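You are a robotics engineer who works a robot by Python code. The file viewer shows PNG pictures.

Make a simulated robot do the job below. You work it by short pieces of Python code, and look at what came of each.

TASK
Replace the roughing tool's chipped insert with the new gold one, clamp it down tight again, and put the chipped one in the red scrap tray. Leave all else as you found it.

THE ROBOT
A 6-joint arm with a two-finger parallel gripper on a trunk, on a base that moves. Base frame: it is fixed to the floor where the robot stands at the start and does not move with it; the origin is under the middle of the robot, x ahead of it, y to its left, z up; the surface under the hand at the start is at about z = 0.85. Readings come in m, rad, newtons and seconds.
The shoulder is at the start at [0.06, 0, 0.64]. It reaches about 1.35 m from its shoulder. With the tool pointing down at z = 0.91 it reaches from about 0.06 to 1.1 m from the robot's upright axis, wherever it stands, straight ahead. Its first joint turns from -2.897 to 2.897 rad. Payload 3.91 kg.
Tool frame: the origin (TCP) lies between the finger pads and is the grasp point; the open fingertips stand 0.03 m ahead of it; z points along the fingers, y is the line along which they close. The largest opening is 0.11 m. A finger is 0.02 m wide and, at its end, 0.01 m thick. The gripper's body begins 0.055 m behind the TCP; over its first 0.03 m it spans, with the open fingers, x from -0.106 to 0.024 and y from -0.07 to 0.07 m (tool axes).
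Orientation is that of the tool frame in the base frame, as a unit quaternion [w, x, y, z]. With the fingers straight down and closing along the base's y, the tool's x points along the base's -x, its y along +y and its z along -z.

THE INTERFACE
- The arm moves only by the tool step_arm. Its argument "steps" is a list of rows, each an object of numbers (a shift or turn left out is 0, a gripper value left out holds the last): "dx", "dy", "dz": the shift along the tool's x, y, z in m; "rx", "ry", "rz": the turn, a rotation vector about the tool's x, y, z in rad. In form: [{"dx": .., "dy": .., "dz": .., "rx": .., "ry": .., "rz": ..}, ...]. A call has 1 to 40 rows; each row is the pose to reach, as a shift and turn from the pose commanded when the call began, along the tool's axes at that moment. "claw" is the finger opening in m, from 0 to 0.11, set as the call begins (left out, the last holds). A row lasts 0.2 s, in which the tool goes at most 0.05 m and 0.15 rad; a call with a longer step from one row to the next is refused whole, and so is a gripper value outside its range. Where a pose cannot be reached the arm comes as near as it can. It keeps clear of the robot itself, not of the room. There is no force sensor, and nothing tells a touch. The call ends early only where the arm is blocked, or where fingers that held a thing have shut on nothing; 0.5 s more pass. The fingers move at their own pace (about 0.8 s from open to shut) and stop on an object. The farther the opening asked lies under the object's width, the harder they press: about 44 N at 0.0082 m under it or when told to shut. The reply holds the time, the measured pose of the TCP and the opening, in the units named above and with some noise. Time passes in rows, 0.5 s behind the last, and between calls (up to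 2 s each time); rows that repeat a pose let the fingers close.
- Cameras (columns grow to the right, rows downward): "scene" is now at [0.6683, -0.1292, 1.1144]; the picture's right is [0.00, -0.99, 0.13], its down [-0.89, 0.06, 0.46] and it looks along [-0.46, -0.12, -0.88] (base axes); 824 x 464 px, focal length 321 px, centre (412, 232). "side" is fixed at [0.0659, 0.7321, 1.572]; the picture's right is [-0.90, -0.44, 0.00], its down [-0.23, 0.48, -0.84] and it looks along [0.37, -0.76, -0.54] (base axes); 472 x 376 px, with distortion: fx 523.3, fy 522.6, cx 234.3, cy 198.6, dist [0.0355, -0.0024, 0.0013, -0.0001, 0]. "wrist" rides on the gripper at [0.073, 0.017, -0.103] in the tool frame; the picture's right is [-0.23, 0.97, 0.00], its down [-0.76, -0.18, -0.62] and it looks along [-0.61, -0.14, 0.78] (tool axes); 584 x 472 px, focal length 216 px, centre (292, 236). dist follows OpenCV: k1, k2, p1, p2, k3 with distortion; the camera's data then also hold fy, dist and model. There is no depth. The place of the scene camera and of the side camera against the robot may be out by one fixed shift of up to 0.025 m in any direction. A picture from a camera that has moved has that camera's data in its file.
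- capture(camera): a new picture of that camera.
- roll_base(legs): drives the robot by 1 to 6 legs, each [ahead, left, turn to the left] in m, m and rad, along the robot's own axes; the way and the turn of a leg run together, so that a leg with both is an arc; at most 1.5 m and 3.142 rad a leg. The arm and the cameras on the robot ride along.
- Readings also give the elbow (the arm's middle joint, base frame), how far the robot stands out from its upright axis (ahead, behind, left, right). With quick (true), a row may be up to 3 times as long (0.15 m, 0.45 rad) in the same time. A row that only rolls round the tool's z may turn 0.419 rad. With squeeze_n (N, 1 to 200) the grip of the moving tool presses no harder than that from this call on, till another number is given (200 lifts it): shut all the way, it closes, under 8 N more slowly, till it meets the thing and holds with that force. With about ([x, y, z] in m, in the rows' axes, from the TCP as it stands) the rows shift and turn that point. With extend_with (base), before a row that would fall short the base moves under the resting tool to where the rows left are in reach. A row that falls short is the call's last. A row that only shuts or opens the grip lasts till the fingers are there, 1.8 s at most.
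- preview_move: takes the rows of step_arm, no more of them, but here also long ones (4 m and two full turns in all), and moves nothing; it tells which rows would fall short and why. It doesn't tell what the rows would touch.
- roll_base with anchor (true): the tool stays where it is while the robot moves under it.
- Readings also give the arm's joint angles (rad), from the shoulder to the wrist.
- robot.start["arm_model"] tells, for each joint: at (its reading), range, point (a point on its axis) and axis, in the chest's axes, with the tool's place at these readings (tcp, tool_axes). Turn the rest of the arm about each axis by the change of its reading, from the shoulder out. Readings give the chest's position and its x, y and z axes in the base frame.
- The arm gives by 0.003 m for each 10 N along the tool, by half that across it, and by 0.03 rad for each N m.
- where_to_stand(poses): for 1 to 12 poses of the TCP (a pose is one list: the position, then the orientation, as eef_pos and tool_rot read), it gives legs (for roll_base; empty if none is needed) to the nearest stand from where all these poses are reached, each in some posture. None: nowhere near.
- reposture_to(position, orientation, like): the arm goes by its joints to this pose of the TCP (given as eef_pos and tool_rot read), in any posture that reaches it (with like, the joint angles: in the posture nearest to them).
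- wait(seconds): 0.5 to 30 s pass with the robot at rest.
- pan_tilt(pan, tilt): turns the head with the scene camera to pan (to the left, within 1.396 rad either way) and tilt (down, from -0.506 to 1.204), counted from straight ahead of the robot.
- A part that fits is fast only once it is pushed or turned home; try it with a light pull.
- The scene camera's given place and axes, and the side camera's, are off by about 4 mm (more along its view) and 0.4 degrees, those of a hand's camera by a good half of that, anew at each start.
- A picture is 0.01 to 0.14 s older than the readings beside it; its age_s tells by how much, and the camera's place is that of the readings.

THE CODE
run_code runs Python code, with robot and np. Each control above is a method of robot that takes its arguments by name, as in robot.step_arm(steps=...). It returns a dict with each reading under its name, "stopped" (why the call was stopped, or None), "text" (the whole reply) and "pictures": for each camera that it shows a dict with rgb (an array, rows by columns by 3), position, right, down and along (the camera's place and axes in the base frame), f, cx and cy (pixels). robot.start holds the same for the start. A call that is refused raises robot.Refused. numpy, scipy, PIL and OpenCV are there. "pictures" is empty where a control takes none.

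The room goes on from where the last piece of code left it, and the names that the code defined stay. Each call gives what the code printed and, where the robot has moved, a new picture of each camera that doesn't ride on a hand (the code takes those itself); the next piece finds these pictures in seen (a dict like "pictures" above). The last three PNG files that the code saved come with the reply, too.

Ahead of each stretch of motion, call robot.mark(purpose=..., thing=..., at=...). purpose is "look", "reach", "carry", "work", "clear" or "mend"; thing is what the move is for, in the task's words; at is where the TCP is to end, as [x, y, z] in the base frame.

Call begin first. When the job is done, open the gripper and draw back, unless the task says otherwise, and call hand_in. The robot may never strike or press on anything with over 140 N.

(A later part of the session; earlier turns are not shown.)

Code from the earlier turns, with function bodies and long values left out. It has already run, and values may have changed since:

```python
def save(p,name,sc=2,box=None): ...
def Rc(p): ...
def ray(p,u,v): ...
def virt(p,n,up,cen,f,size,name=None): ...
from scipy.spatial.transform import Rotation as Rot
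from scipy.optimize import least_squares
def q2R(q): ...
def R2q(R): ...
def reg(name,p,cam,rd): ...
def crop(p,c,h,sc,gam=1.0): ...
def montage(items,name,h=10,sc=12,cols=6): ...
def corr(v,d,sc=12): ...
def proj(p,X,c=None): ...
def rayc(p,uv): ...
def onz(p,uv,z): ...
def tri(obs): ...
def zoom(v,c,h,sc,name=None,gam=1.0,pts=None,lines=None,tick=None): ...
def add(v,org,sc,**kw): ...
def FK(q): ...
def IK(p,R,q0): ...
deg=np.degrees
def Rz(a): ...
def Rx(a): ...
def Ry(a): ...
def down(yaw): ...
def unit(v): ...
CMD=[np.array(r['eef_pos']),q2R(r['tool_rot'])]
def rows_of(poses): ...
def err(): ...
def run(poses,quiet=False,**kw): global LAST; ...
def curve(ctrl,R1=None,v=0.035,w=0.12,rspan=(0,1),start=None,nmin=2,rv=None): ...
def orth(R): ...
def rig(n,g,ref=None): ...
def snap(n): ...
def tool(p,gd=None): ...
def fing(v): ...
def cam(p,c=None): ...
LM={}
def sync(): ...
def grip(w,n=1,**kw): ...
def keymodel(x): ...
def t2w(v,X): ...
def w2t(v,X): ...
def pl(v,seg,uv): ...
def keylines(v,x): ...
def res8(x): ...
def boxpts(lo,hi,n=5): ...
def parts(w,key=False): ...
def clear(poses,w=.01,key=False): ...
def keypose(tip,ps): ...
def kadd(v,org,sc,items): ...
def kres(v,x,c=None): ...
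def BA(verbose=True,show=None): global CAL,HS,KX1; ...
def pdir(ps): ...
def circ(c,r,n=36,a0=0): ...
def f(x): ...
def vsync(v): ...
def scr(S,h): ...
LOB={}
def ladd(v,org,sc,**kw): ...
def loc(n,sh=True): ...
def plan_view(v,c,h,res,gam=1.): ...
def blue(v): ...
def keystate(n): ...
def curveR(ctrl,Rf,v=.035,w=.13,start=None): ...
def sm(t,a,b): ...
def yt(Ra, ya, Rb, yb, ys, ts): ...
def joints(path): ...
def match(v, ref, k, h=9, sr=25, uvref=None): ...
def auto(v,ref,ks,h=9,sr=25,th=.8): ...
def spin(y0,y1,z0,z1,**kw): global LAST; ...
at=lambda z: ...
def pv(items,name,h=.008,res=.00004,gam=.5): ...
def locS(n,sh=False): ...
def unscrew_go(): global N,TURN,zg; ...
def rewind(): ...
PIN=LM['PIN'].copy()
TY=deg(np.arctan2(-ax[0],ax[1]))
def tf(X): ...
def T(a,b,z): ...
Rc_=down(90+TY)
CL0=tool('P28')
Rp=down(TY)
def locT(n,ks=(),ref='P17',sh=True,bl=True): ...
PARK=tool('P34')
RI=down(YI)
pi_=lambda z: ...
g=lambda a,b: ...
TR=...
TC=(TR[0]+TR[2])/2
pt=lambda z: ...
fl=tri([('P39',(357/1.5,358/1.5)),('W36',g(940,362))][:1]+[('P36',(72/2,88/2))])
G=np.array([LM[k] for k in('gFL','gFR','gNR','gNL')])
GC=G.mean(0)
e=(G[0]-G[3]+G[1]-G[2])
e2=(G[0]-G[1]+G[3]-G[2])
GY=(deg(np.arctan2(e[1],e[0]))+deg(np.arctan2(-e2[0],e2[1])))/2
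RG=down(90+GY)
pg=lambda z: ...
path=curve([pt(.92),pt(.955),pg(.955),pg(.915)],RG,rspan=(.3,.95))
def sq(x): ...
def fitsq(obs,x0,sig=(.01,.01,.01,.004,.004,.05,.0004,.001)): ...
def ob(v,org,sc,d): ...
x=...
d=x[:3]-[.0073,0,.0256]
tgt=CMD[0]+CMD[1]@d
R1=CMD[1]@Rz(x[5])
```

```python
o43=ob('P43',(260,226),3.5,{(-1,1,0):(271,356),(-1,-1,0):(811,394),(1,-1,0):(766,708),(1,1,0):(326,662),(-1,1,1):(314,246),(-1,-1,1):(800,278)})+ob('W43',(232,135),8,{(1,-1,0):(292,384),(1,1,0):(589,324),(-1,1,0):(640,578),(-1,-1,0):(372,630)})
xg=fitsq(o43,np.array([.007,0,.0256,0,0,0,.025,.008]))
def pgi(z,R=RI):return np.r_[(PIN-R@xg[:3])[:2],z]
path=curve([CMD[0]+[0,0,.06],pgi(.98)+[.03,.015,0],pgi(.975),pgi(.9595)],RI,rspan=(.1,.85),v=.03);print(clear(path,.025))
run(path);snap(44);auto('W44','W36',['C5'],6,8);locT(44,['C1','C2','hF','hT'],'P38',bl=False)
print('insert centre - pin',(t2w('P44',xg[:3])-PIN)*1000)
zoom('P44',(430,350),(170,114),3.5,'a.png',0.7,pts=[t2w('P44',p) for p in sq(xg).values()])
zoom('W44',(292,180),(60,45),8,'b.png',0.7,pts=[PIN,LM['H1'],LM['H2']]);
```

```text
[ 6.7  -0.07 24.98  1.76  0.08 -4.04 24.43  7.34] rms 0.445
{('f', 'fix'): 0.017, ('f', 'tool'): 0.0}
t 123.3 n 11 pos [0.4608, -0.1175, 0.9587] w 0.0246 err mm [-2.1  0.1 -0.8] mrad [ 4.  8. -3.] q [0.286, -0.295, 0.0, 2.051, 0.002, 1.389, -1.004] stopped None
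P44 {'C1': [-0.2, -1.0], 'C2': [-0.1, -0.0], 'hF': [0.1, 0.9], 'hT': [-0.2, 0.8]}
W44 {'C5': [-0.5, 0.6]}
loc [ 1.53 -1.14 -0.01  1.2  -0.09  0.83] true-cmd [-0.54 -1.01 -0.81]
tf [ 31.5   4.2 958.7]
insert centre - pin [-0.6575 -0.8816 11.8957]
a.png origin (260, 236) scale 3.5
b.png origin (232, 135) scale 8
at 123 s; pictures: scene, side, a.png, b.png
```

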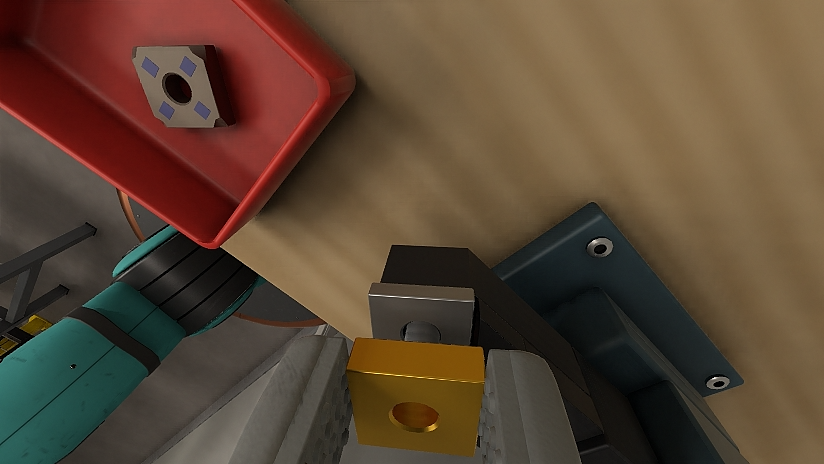

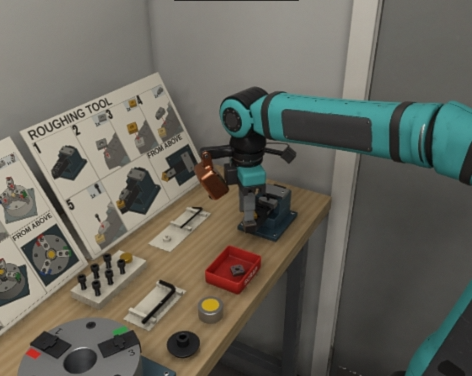

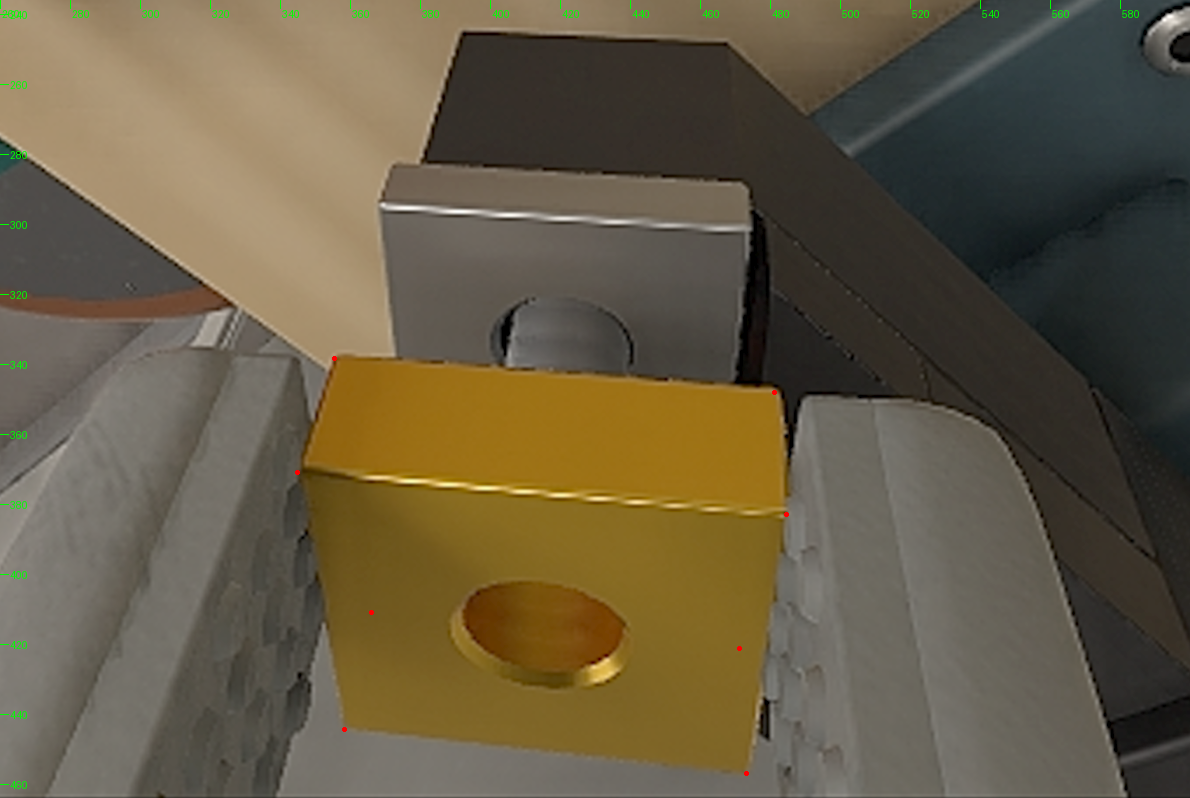

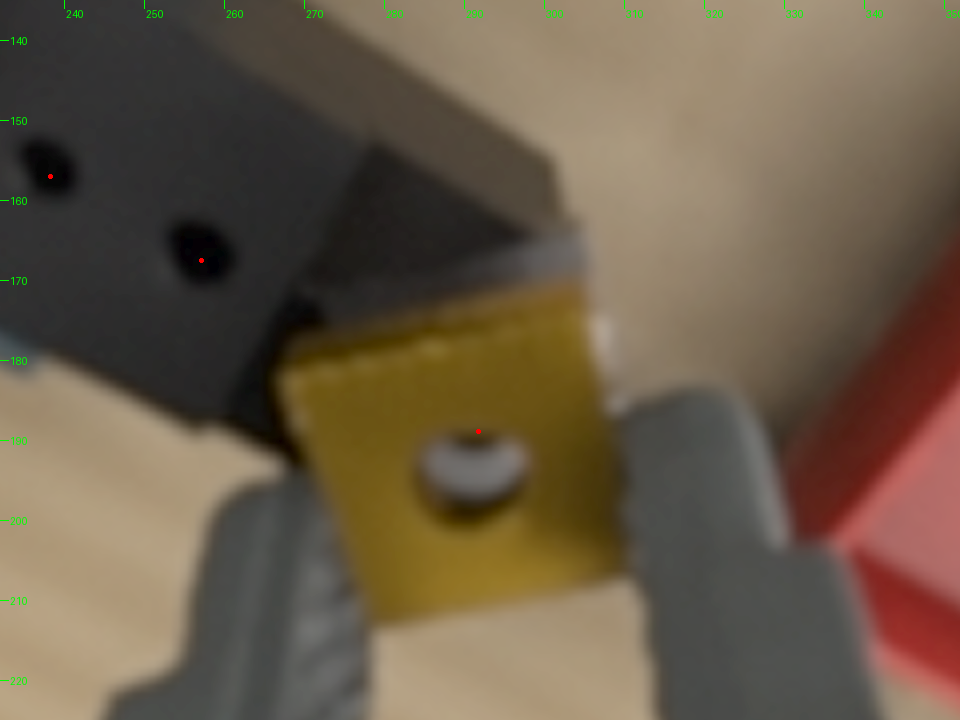

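```python
dz=np.array([.0007,.001,0])
run([(pgi(z)+dz,RI) for z in(.957,.955,.953,.951,.949,.9475)]);snap(45);auto('W45','W36',['C5'],6,8);locT(45,['C1','hF','hT'],'P37',bl=False)
print('insert centre - pin',(t2w('P45',xg[:3])-PIN)*1000)
zoom('P45',(430,350),(170,114),3.5,'a.png',0.7,pts=[t2w('P45',p) for p in sq(xg).values()])
zoom('W45',(292,180),(60,45),8,'b.png',0.7,pts=[PIN,LM['H1'],LM['H2']]);
```

```text
t 124.9 n 6 pos [0.4622, -0.1168, 0.947] w 0.0246 err mm [-1.4 -0.2 -0.5] mrad [-1.  4. -2.] q [0.283, -0.293, 0.0, 2.07, 0.0, 1.368, -1.0] stopped None
P45 {'C1': [-0.8, -1.3], 'hF': [0.1, 1.3], 'hT': [0.1, 0.7]}
W45 {'C5': [-0.3, 0.6]}
loc [ 0.44 -0.7   0.39  0.87  0.03  0.9 ] true-cmd [-0.93 -0.87 -0.11]
tf [ 32.6   4.4 947.4]
insert centre - pin [-0.3566  0.1864  0.6063]
a.png origin (260, 236) scale 3.5
b.png origin (232, 135) scale 8
at 125 s; pictures: scene, side, a.png, b.png
```

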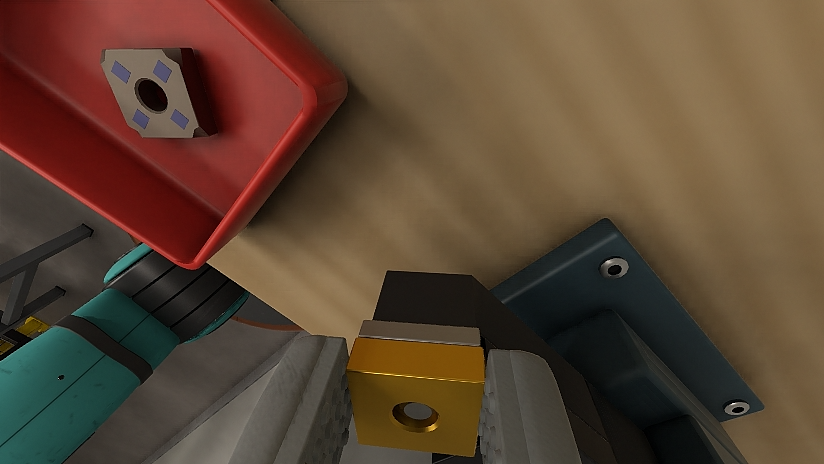

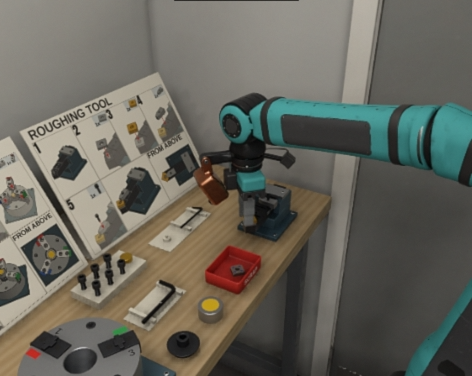

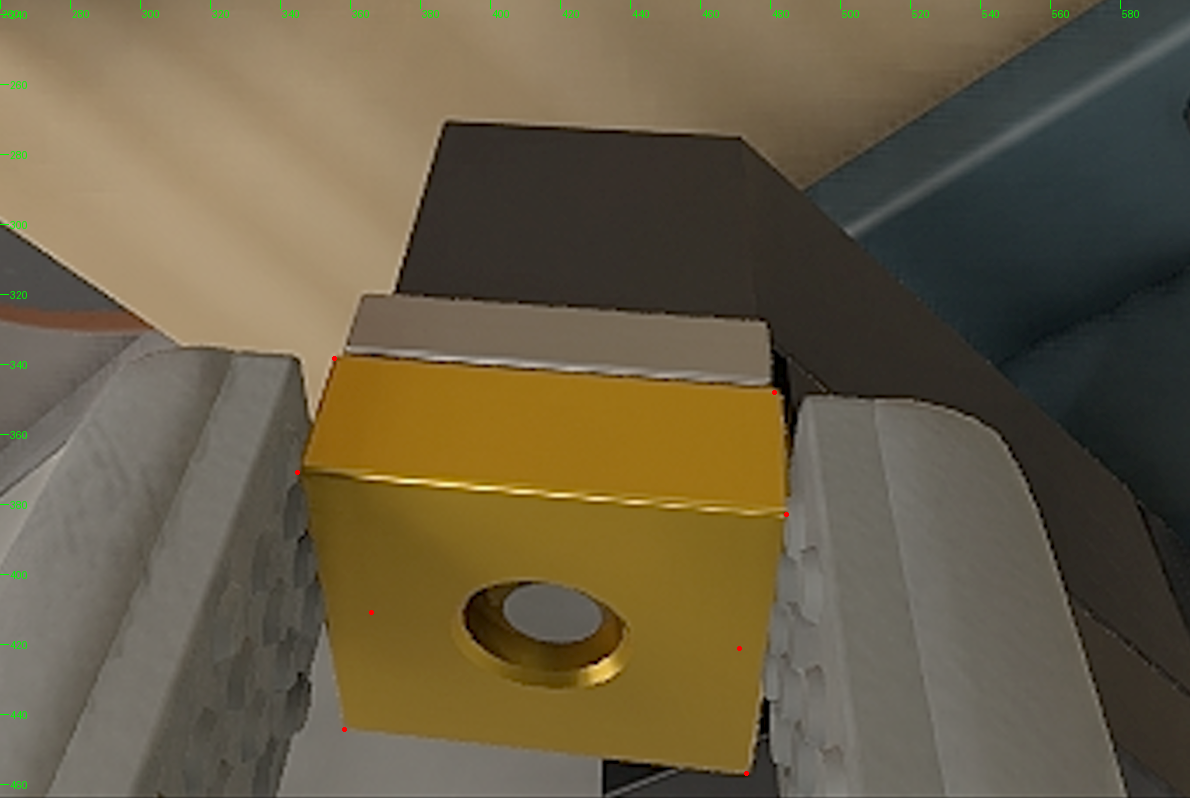

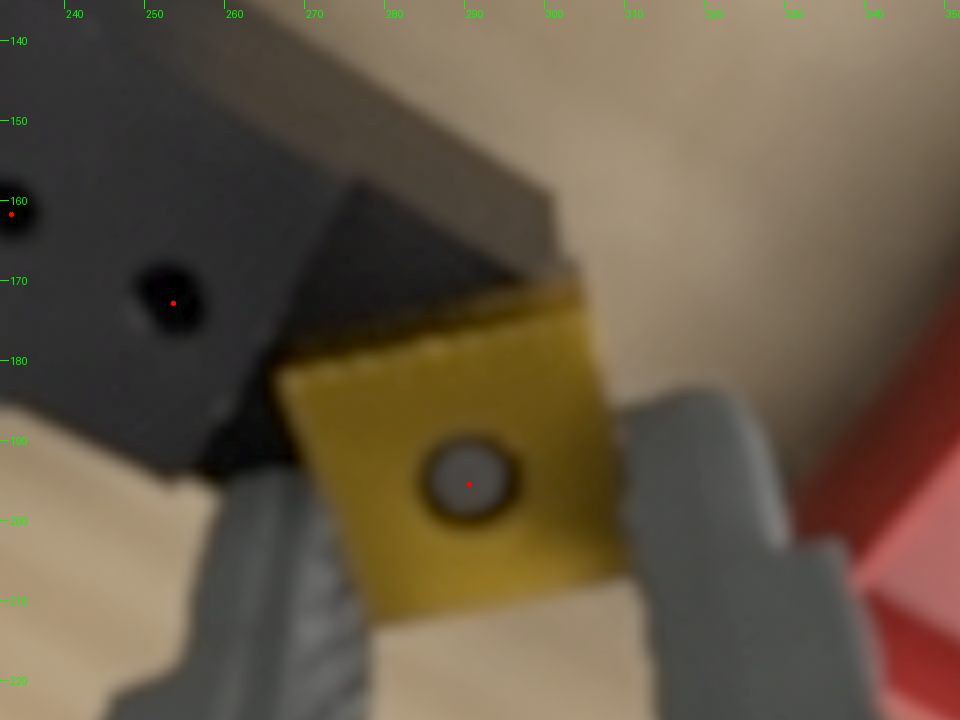

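```python
robot.mark(purpose='work',thing='press the gold insert home on the shim',at=pgi(.947).tolist())
run([(pgi(z)+dz,RI) for z in(.946,.9448,.9438)]);snap(46);auto('W46','W36',['C5'],6,8);locT(46,['C1','hF','hT'],'P37',bl=False)
zoom('P46',(430,350),(170,114),3.5,'a.png',0.7,pts=[t2w('P46',p) for p in sq(xg).values()]);
```

```text
t 125.5 n 3 pos [0.4623, -0.1168, 0.9467] w 0.0246 err mm [-1.3 -0.2  2.9] mrad [ 1.  3. -2.] q [0.283, -0.293, 0.0, 2.07, 0.0, 1.367, -1.0] stopped None
P46 {'C1': [-0.5, -1.5], 'hF': [-0.2, 1.1], 'hT': [0.3, 0.6]}
W46 {'C5': [-0.4, 0.5]}
loc [ 0.44 -0.63  0.28  0.74 -0.03  1.07] true-cmd [-0.83 -0.79  3.18]
tf [ 32.7   4.5 947. ]
a.png origin (260, 236) scale 3.5
at 126 s; pictures: scene, side, a.png
```

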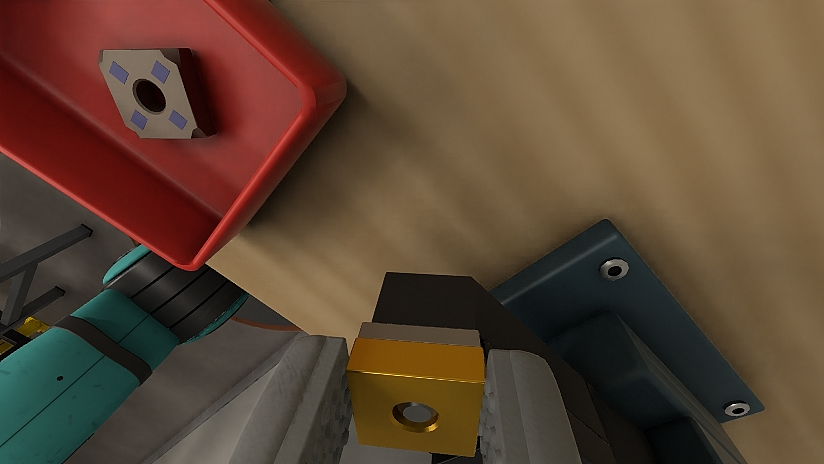

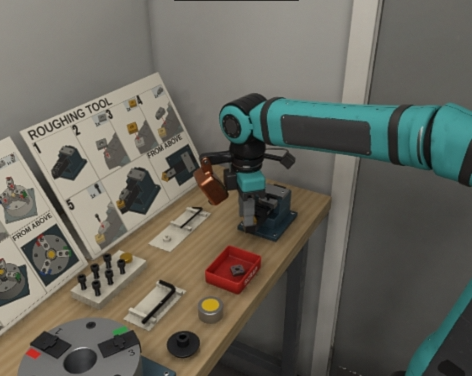

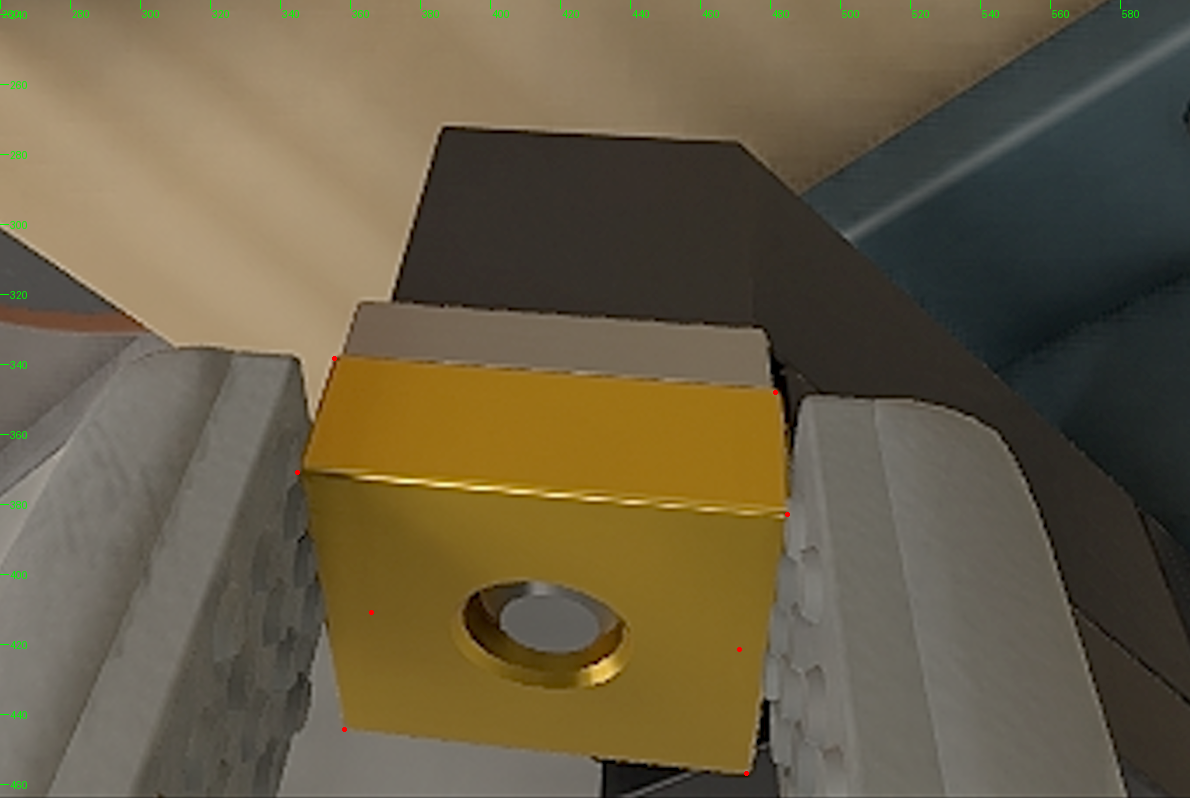

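```python
robot.mark(purpose='clear',thing='new gold insert',at=pgi(.98).tolist())
run([(pgi(.9468)+dz,RI)]);grip(0.030)
robot.mark(purpose='reach',thing='clamp with its screw',at=PARK[0].tolist())
path=curve([pgi(.97)+dz,pgi(1.),T(-41,-12.1,1.002),T(-41,-12.1,.978)],Rp,v=.025,rspan=(.2,.85))
run(path);snap(47);locT(47,['C1','C2','H1','H2'],'P32',bl=False)
def clampT(v,pose):
    return [pose[0]+pose[1]@(CL0[1].T@(LM[k]-CL0[0])) for k in('cnF','cnN','cmF','cmN','crF','crN')]
IC=[PIN*[1,1,0]+[0,0,.9226]+.0177*pdir(TY+90*i) for i in range(5)]
zoom('P47',(330,310),(230,130),3.5,'a.png',0.6,pts=clampT('P47',PARK),lines=[IC])
zoom('W47',(330,190),(110,60),6,'b.png',0.6,pts=clampT('W47',PARK),lines=[IC]);
```

```text
t 126.0 n 1 pos [0.4624, -0.1168, 0.9468] w 0.0246 err mm [-1.2 -0.2  0. ] mrad [-1.  4. -2.] q [0.283, -0.293, 0.0, 2.07, 0.0, 1.368, -1.0] stopped None
t 126.8 n 1 pos [0.462, -0.1174, 0.9481] w 0.0294 err mm [-1.6 -0.8  1.3] mrad [ 6.  0. -1.] q [0.284, -0.293, 0.0, 2.072, 0.007, 1.365, -1.004] stopped None
t 129.3 n 10 pos [0.4402, -0.1892, 0.9774] w 0.0294 err mm [-1.   0.7 -0.6] mrad [ 6. -0. -5.] q [0.466, -0.288, 0.0, 2.011, 0.005, 1.419, -0.396] stopped None
P47 {'C1': [-0.2, -0.6], 'C2': [0.1, 0.5], 'H1': [0.3, 0.0], 'H2': [-0.2, -0.1]}
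loc [ 1.32 -0.22 -0.13 -0.18 -0.07 -1.02] true-cmd [ 0.29  0.44 -0.73]
tf [-40.5 -11.8 977.3]
a.png origin (100, 180) scale 3.5
b.png origin (220, 130) scale 6
at 129 s; pictures: scene, side, a.png, b.png
```

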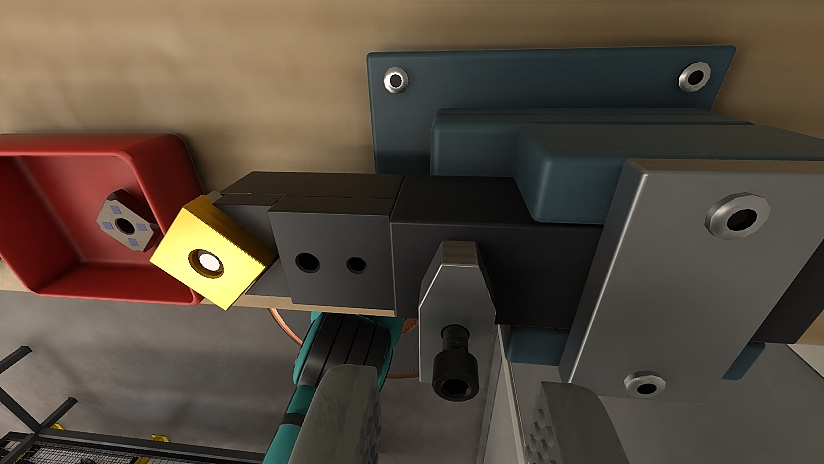

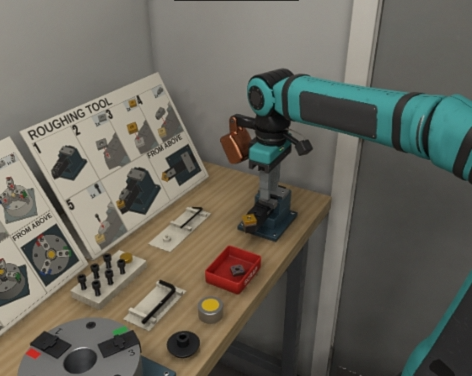

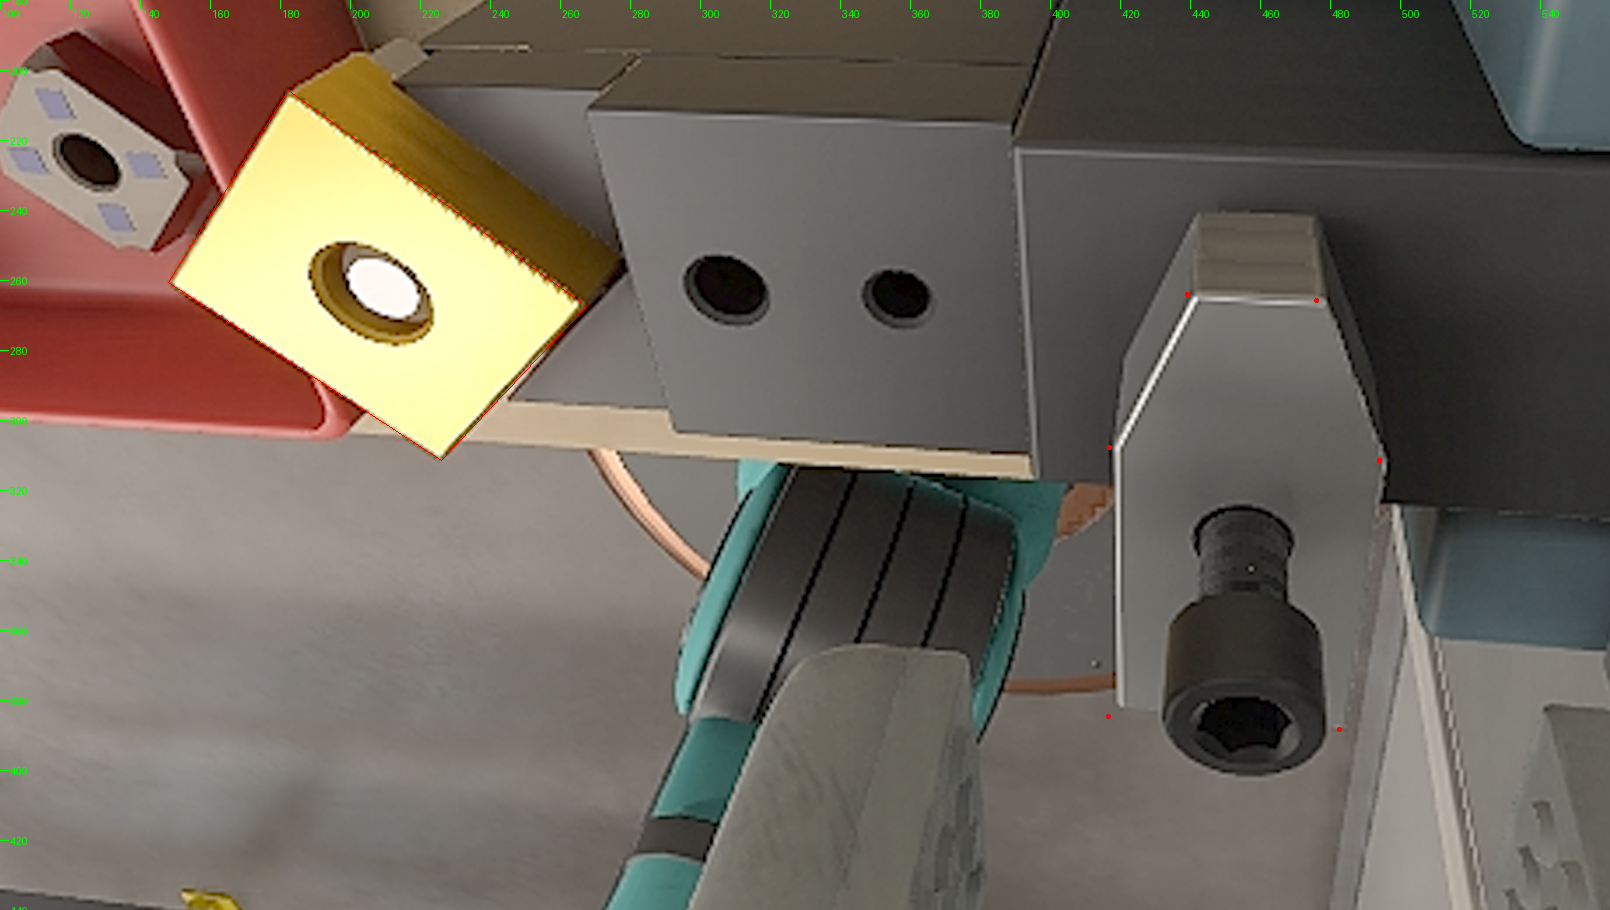

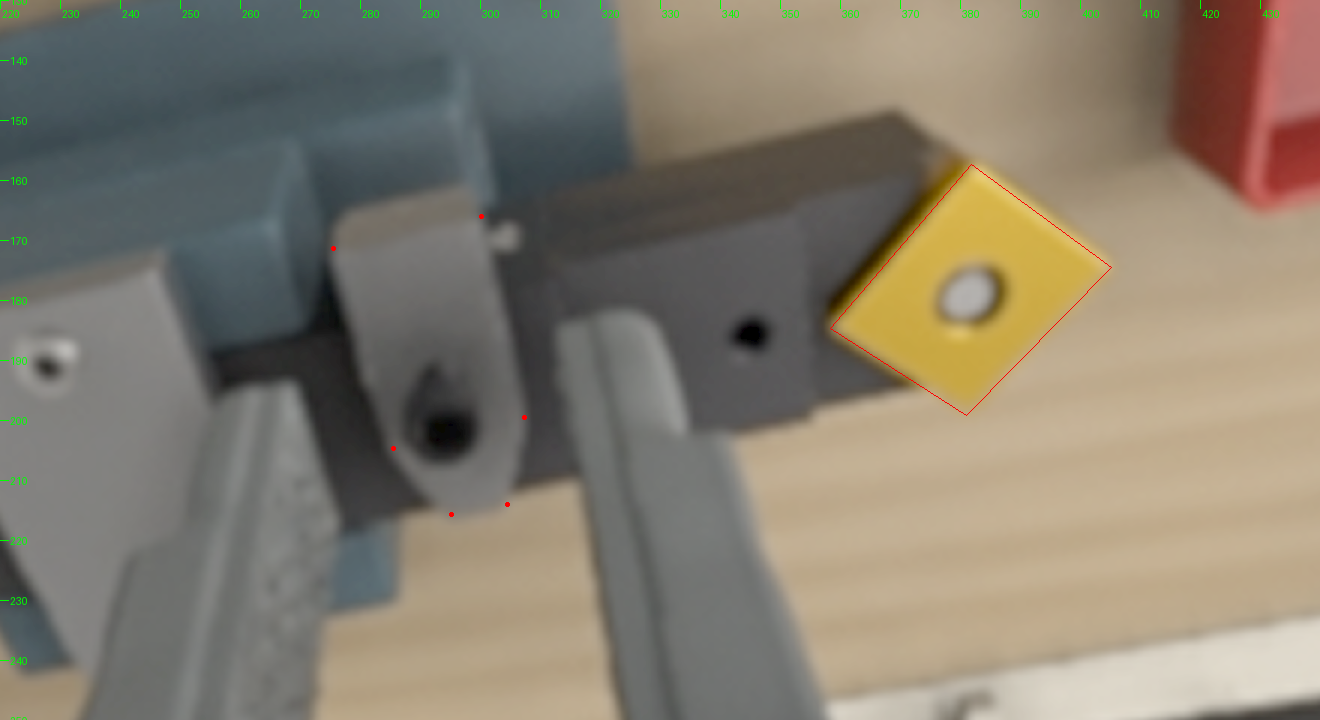

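```python
run([(T(-41.2,-12.5,z),Rp) for z in(.972,.963,.957,.9546)],claw=.025);grip(0.0,squeeze_n=35);snap(48)
robot.mark(purpose='carry',thing='clamp with its screw back onto the tool',at=CL0[0].tolist())
path=[(T(-41.2,-12.5,z),Rp) for z in(.957,.961,.966,.971)]
path+=curve([T(-41,-12.5,.977),T(-3,.3,.977),T(-3,.3,.969)],Rc_,w=.14,start=path[-1])
run(path);snap(49)
for n in(28,30):auto('P%d'%n,'P27',['C1','C5','dF'],10,25)
LOB['P30']['PIN']=tuple(proj('P30',PIN));LM['dN']=onz('P27',(708/2,460/2),.9193);LOB['P27']['dN']=(354,230);auto('P30','P27',['dN'],10,25);auto('P28','P27',['dN'],10,25)
loc(30);locT(49,['C1','C5','dF','dN'],'P30',bl=False)
zoom('P30',(430,270),(130,180),3,'a.png',0.6)
zoom('P49',(430,270),(130,180),3,'b.png',0.6,pts=[PIN])
zoom('W49',(292,190),(50,50),8,'c.png',0.5);
```

```text
t 130.5 n 4 pos [0.4385, -0.1909, 0.9546] w 0.0246 err mm [-2.3 -0.9  0. ] mrad [ 6. -0. -5.] q [0.469, -0.284, 0.0, 2.051, 0.005, 1.379, -0.398] stopped None
t 131.3 n 1 pos [0.4385, -0.1908, 0.9544] w 0.0175 err mm [-2.3 -0.8 -0.2] mrad [ 4.  2. -5.] q [0.468, -0.284, 0.0, 2.051, 0.003, 1.379, -0.396] stopped None
t 135.2 n 17 pos [0.4543, -0.1533, 0.9686] w 0.0175 err mm [-1.8 -0.5 -0.4] mrad [ 0.  3. -5.] q [0.372, -0.29, 0.0, 2.028, 0.0, 1.403, -1.869] stopped None
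P30 {'bF': [-0.1, 0.3], 'bT': [0.4, -0.5], 'bN': [-0.1, 0.2], 'C1': [-0.1, -0.8], 'C5': [0.2, 0.1], 'dF': [-0.1, 0.4], 'PIN': [0.0, 0.1], 'dN': [-0.3, 0.1]}
loc [ 1.58  0.18 -0.91  0.45 -0.04  0.25] true-cmd [-0.27  0.15 -0.61]
P49 {'C1': [-0.0, -0.5], 'C5': [0.1, -0.1], 'dF': [0.0, 0.9], 'dN': [-0.1, 0.1]}
loc [ 1.41  0.23  0.1   0.54 -0.07  0.1 ] true-cmd [-0.44 -0.31 -0.3 ]
tf [ -3.3  -0.1 968.7]
a.png origin (300, 90) scale 3
b.png origin (300, 90) scale 3
c.png origin (242, 140) scale 8
at 135 s; pictures: scene, side, a.png, b.png, c.png
```

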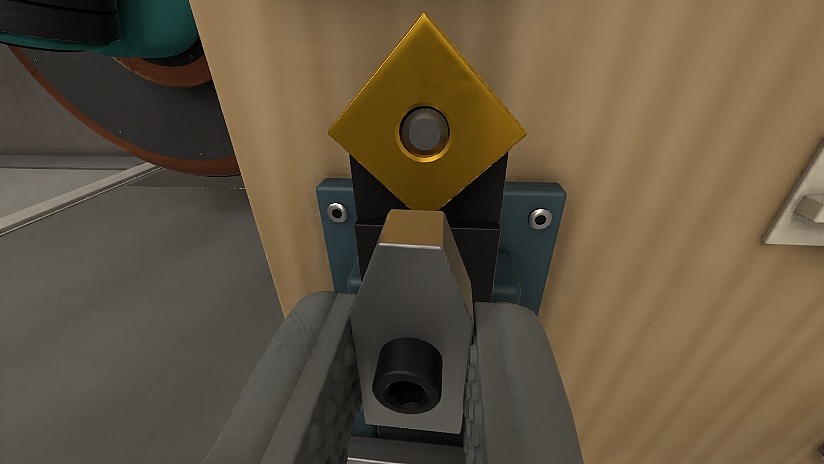

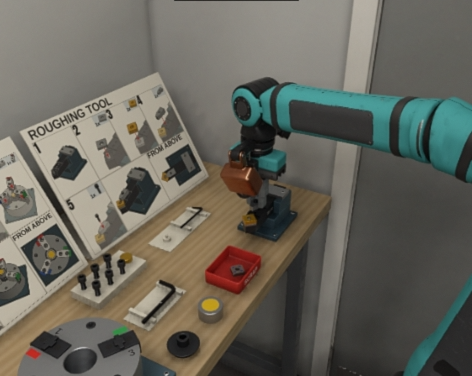

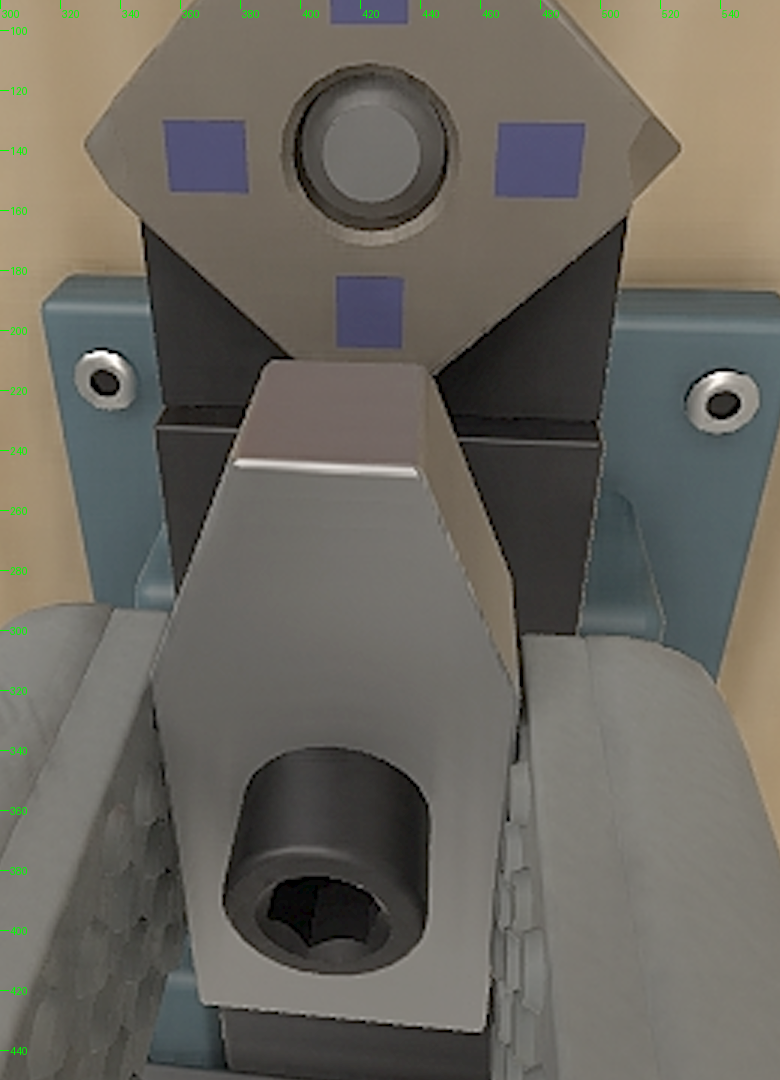

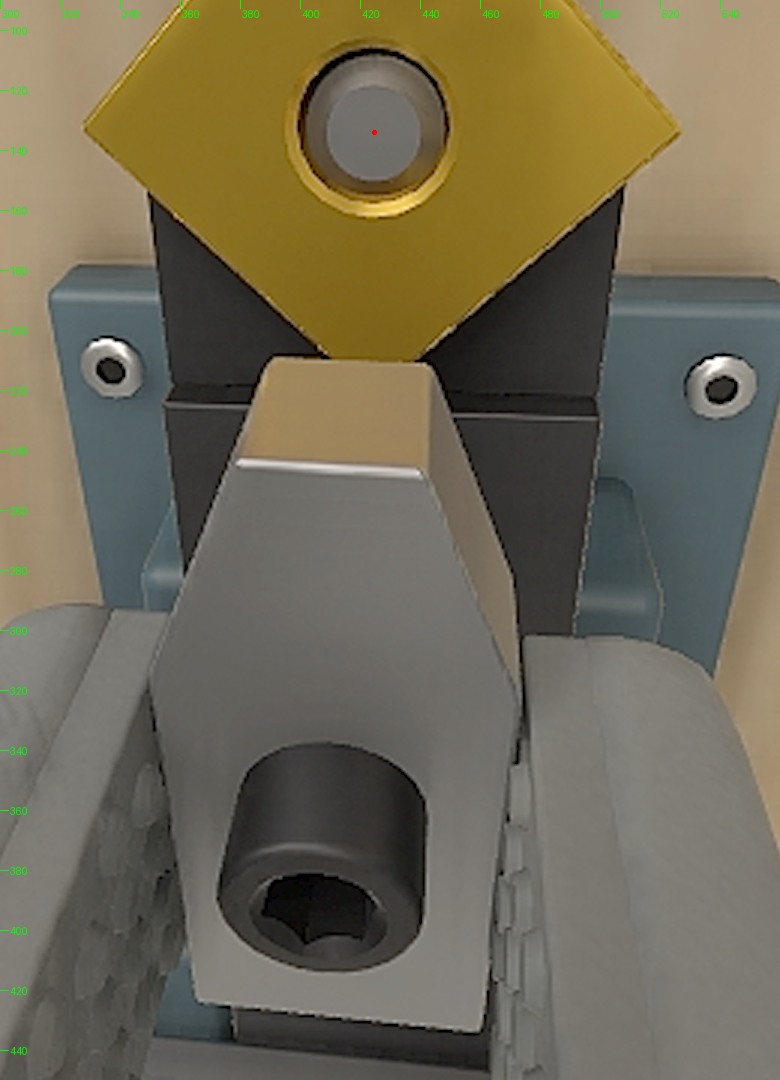

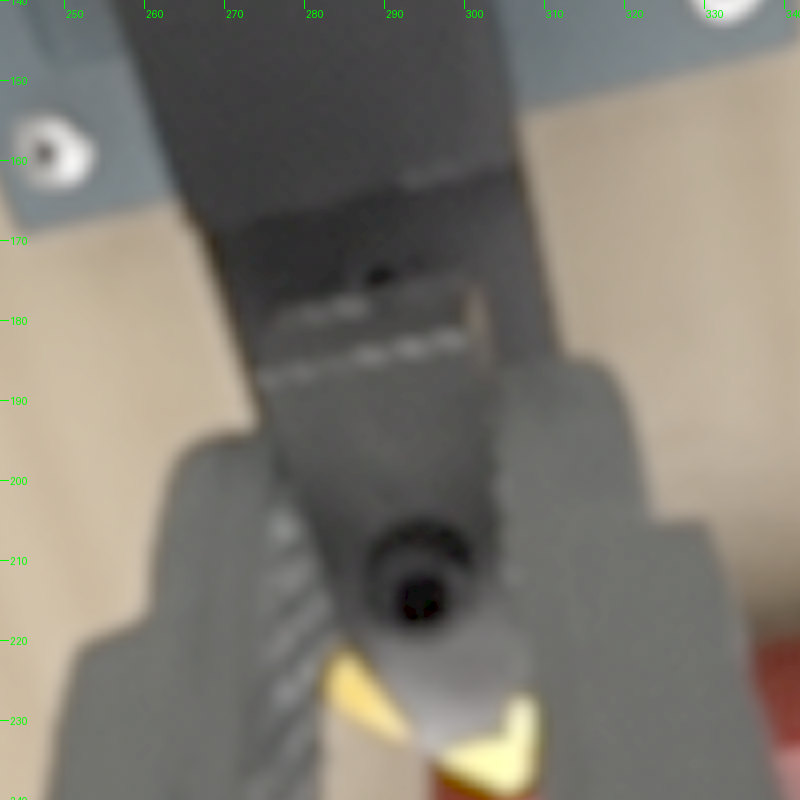

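```python
run([(T(-2.9,.65,z),Rc_) for z in(.966,.963,.961,.959,.957,.9553)]);snap(50);locT(50,['C1','C5','dF','dN'],'P28',bl=False)
zoom('P50',(430,250),(200,200),2.5,'a.png',0.6,pts=[LM[k] for k in('PIN','cnF','cnN','cmF','cmN','crF')])
zoom('W50',(292,190),(50,50),8,'c.png',0.5,pts=[LM[k] for k in('crF','crN')]);
```

```text
t 136.7 n 6 pos [0.4541, -0.1528, 0.9556] w 0.0175 err mm [-2.4 -0.1  0.3] mrad [ 0.  3. -5.] q [0.37, -0.286, 0.0, 2.049, -0.002, 1.379, -1.868] stopped None
P50 {'C1': [0.0, -1.4], 'C5': [0.6, -0.1], 'dF': [-0.1, 0.9], 'dN': [-0.6, 0.4]}
loc [ 2.57 -0.12  0.43  0.7  -0.35  0.48] true-cmd [ 0.16 -0.23  0.73]
tf [ -3.1   0.8 956. ]
a.png origin (230, 50) scale 2.5
c.png origin (242, 140) scale 8
at 137 s; pictures: scene, side, a.png, c.png
```

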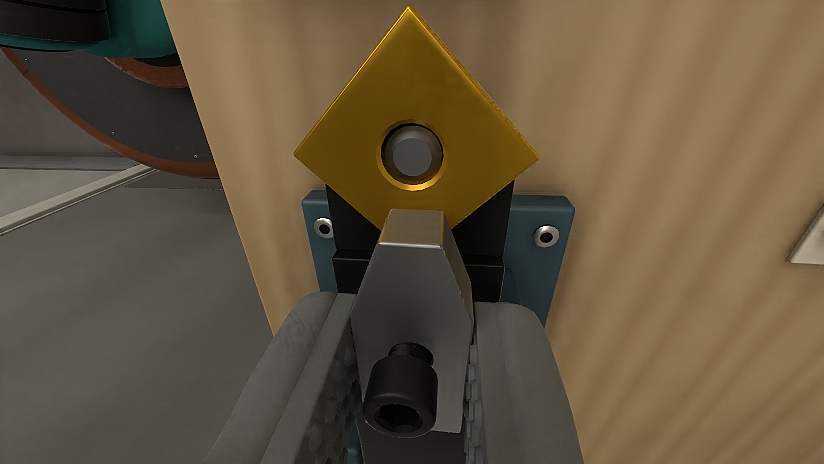

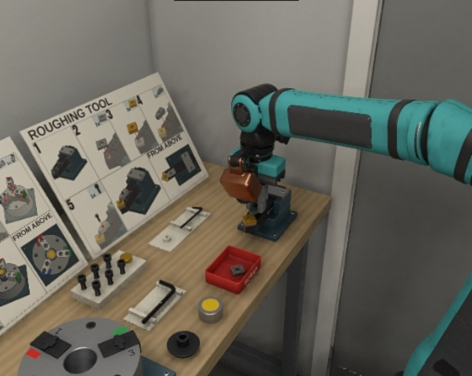

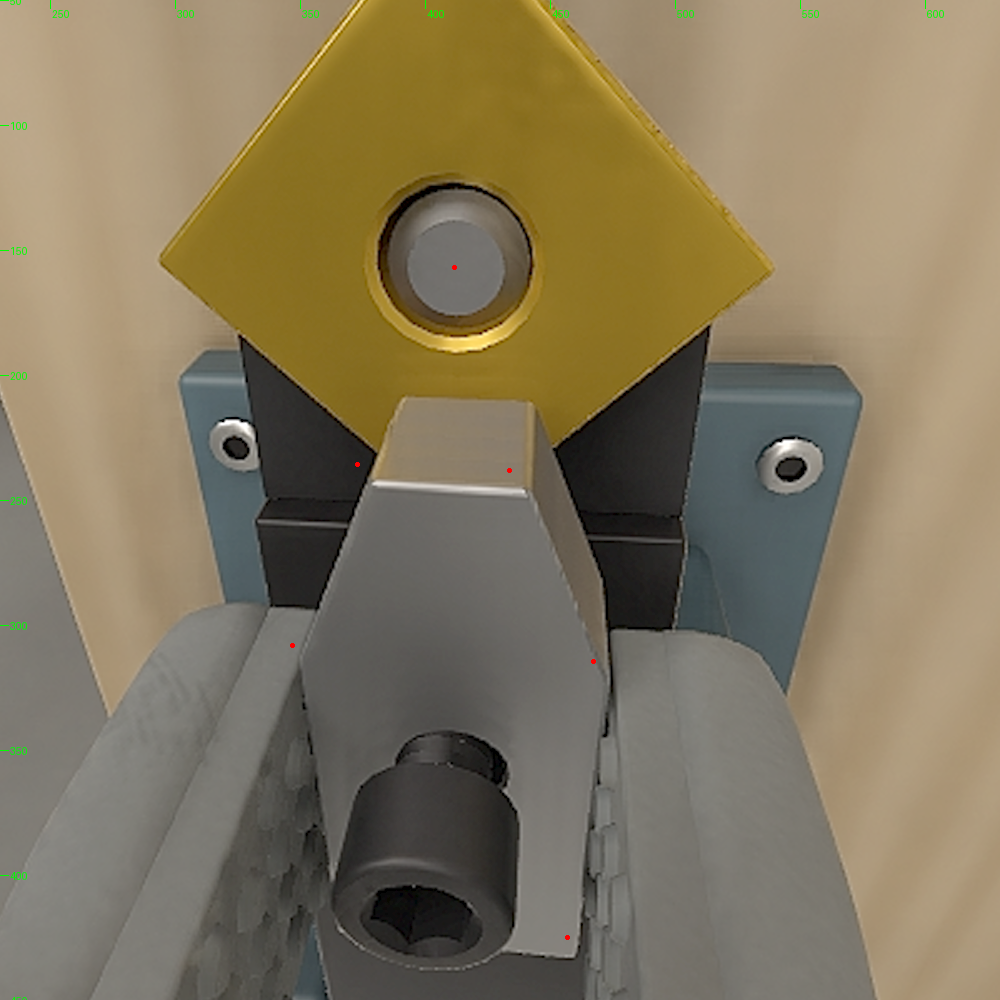

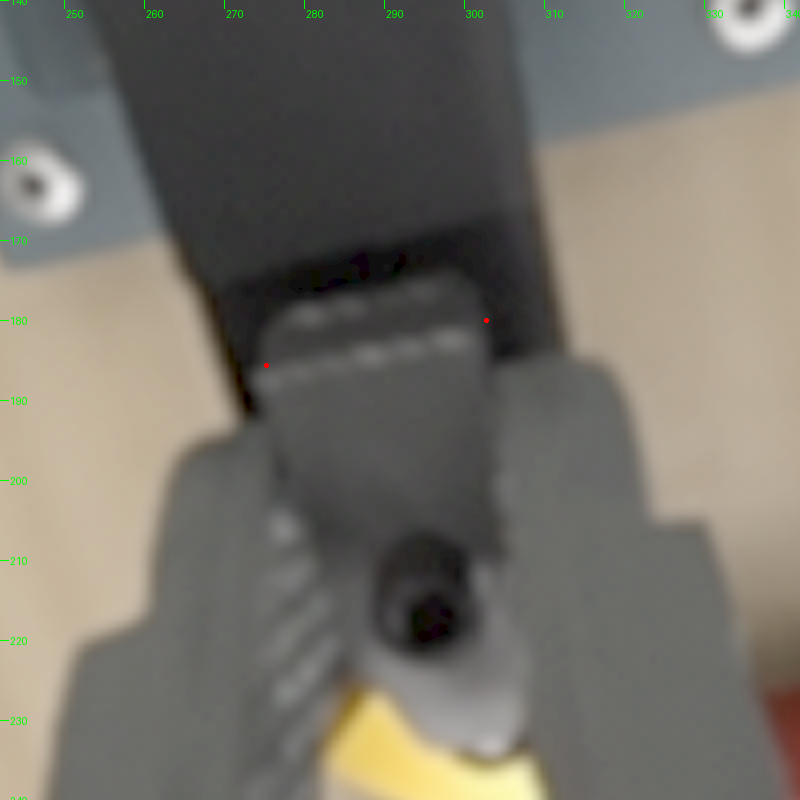

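```python
robot.mark(purpose='work',thing='press the clamp home',at=CL0[0].tolist())
Rc2=down(90+TY+.5)
run([(T(-3.0,.1,z),Rc2) for z in(.955,.9535,.952)]);snap(51);locT(51,['C1','C5','dF','dN'],'P28',bl=False)
zoom('P51',(430,250),(200,200),2.5,'a.png',0.6,pts=[LM[k] for k in('PIN','cnF','cnN','cmF','cmN','crF')]);
```

```text
t 137.6 n 3 pos [0.4551, -0.1533, 0.9547] w 0.0175 err mm [-0.8 -0.5  2.7] mrad [-4.  4. -8.] q [0.367, -0.288, 0.0, 2.053, -0.003, 1.375, -1.873] stopped None
P51 {'C1': [-0.0, -1.0], 'C5': [0.2, 0.1], 'dF': [0.1, 0.5], 'dN': [-0.2, 0.3]}
loc [ 0.87  0.73 -0.02  0.52  0.05  0.4 ] true-cmd [0.02 0.19 2.68]
tf [ -2.8   0.1 954.7]
a.png origin (230, 50) scale 2.5
at 138 s; pictures: scene, side, a.png
```

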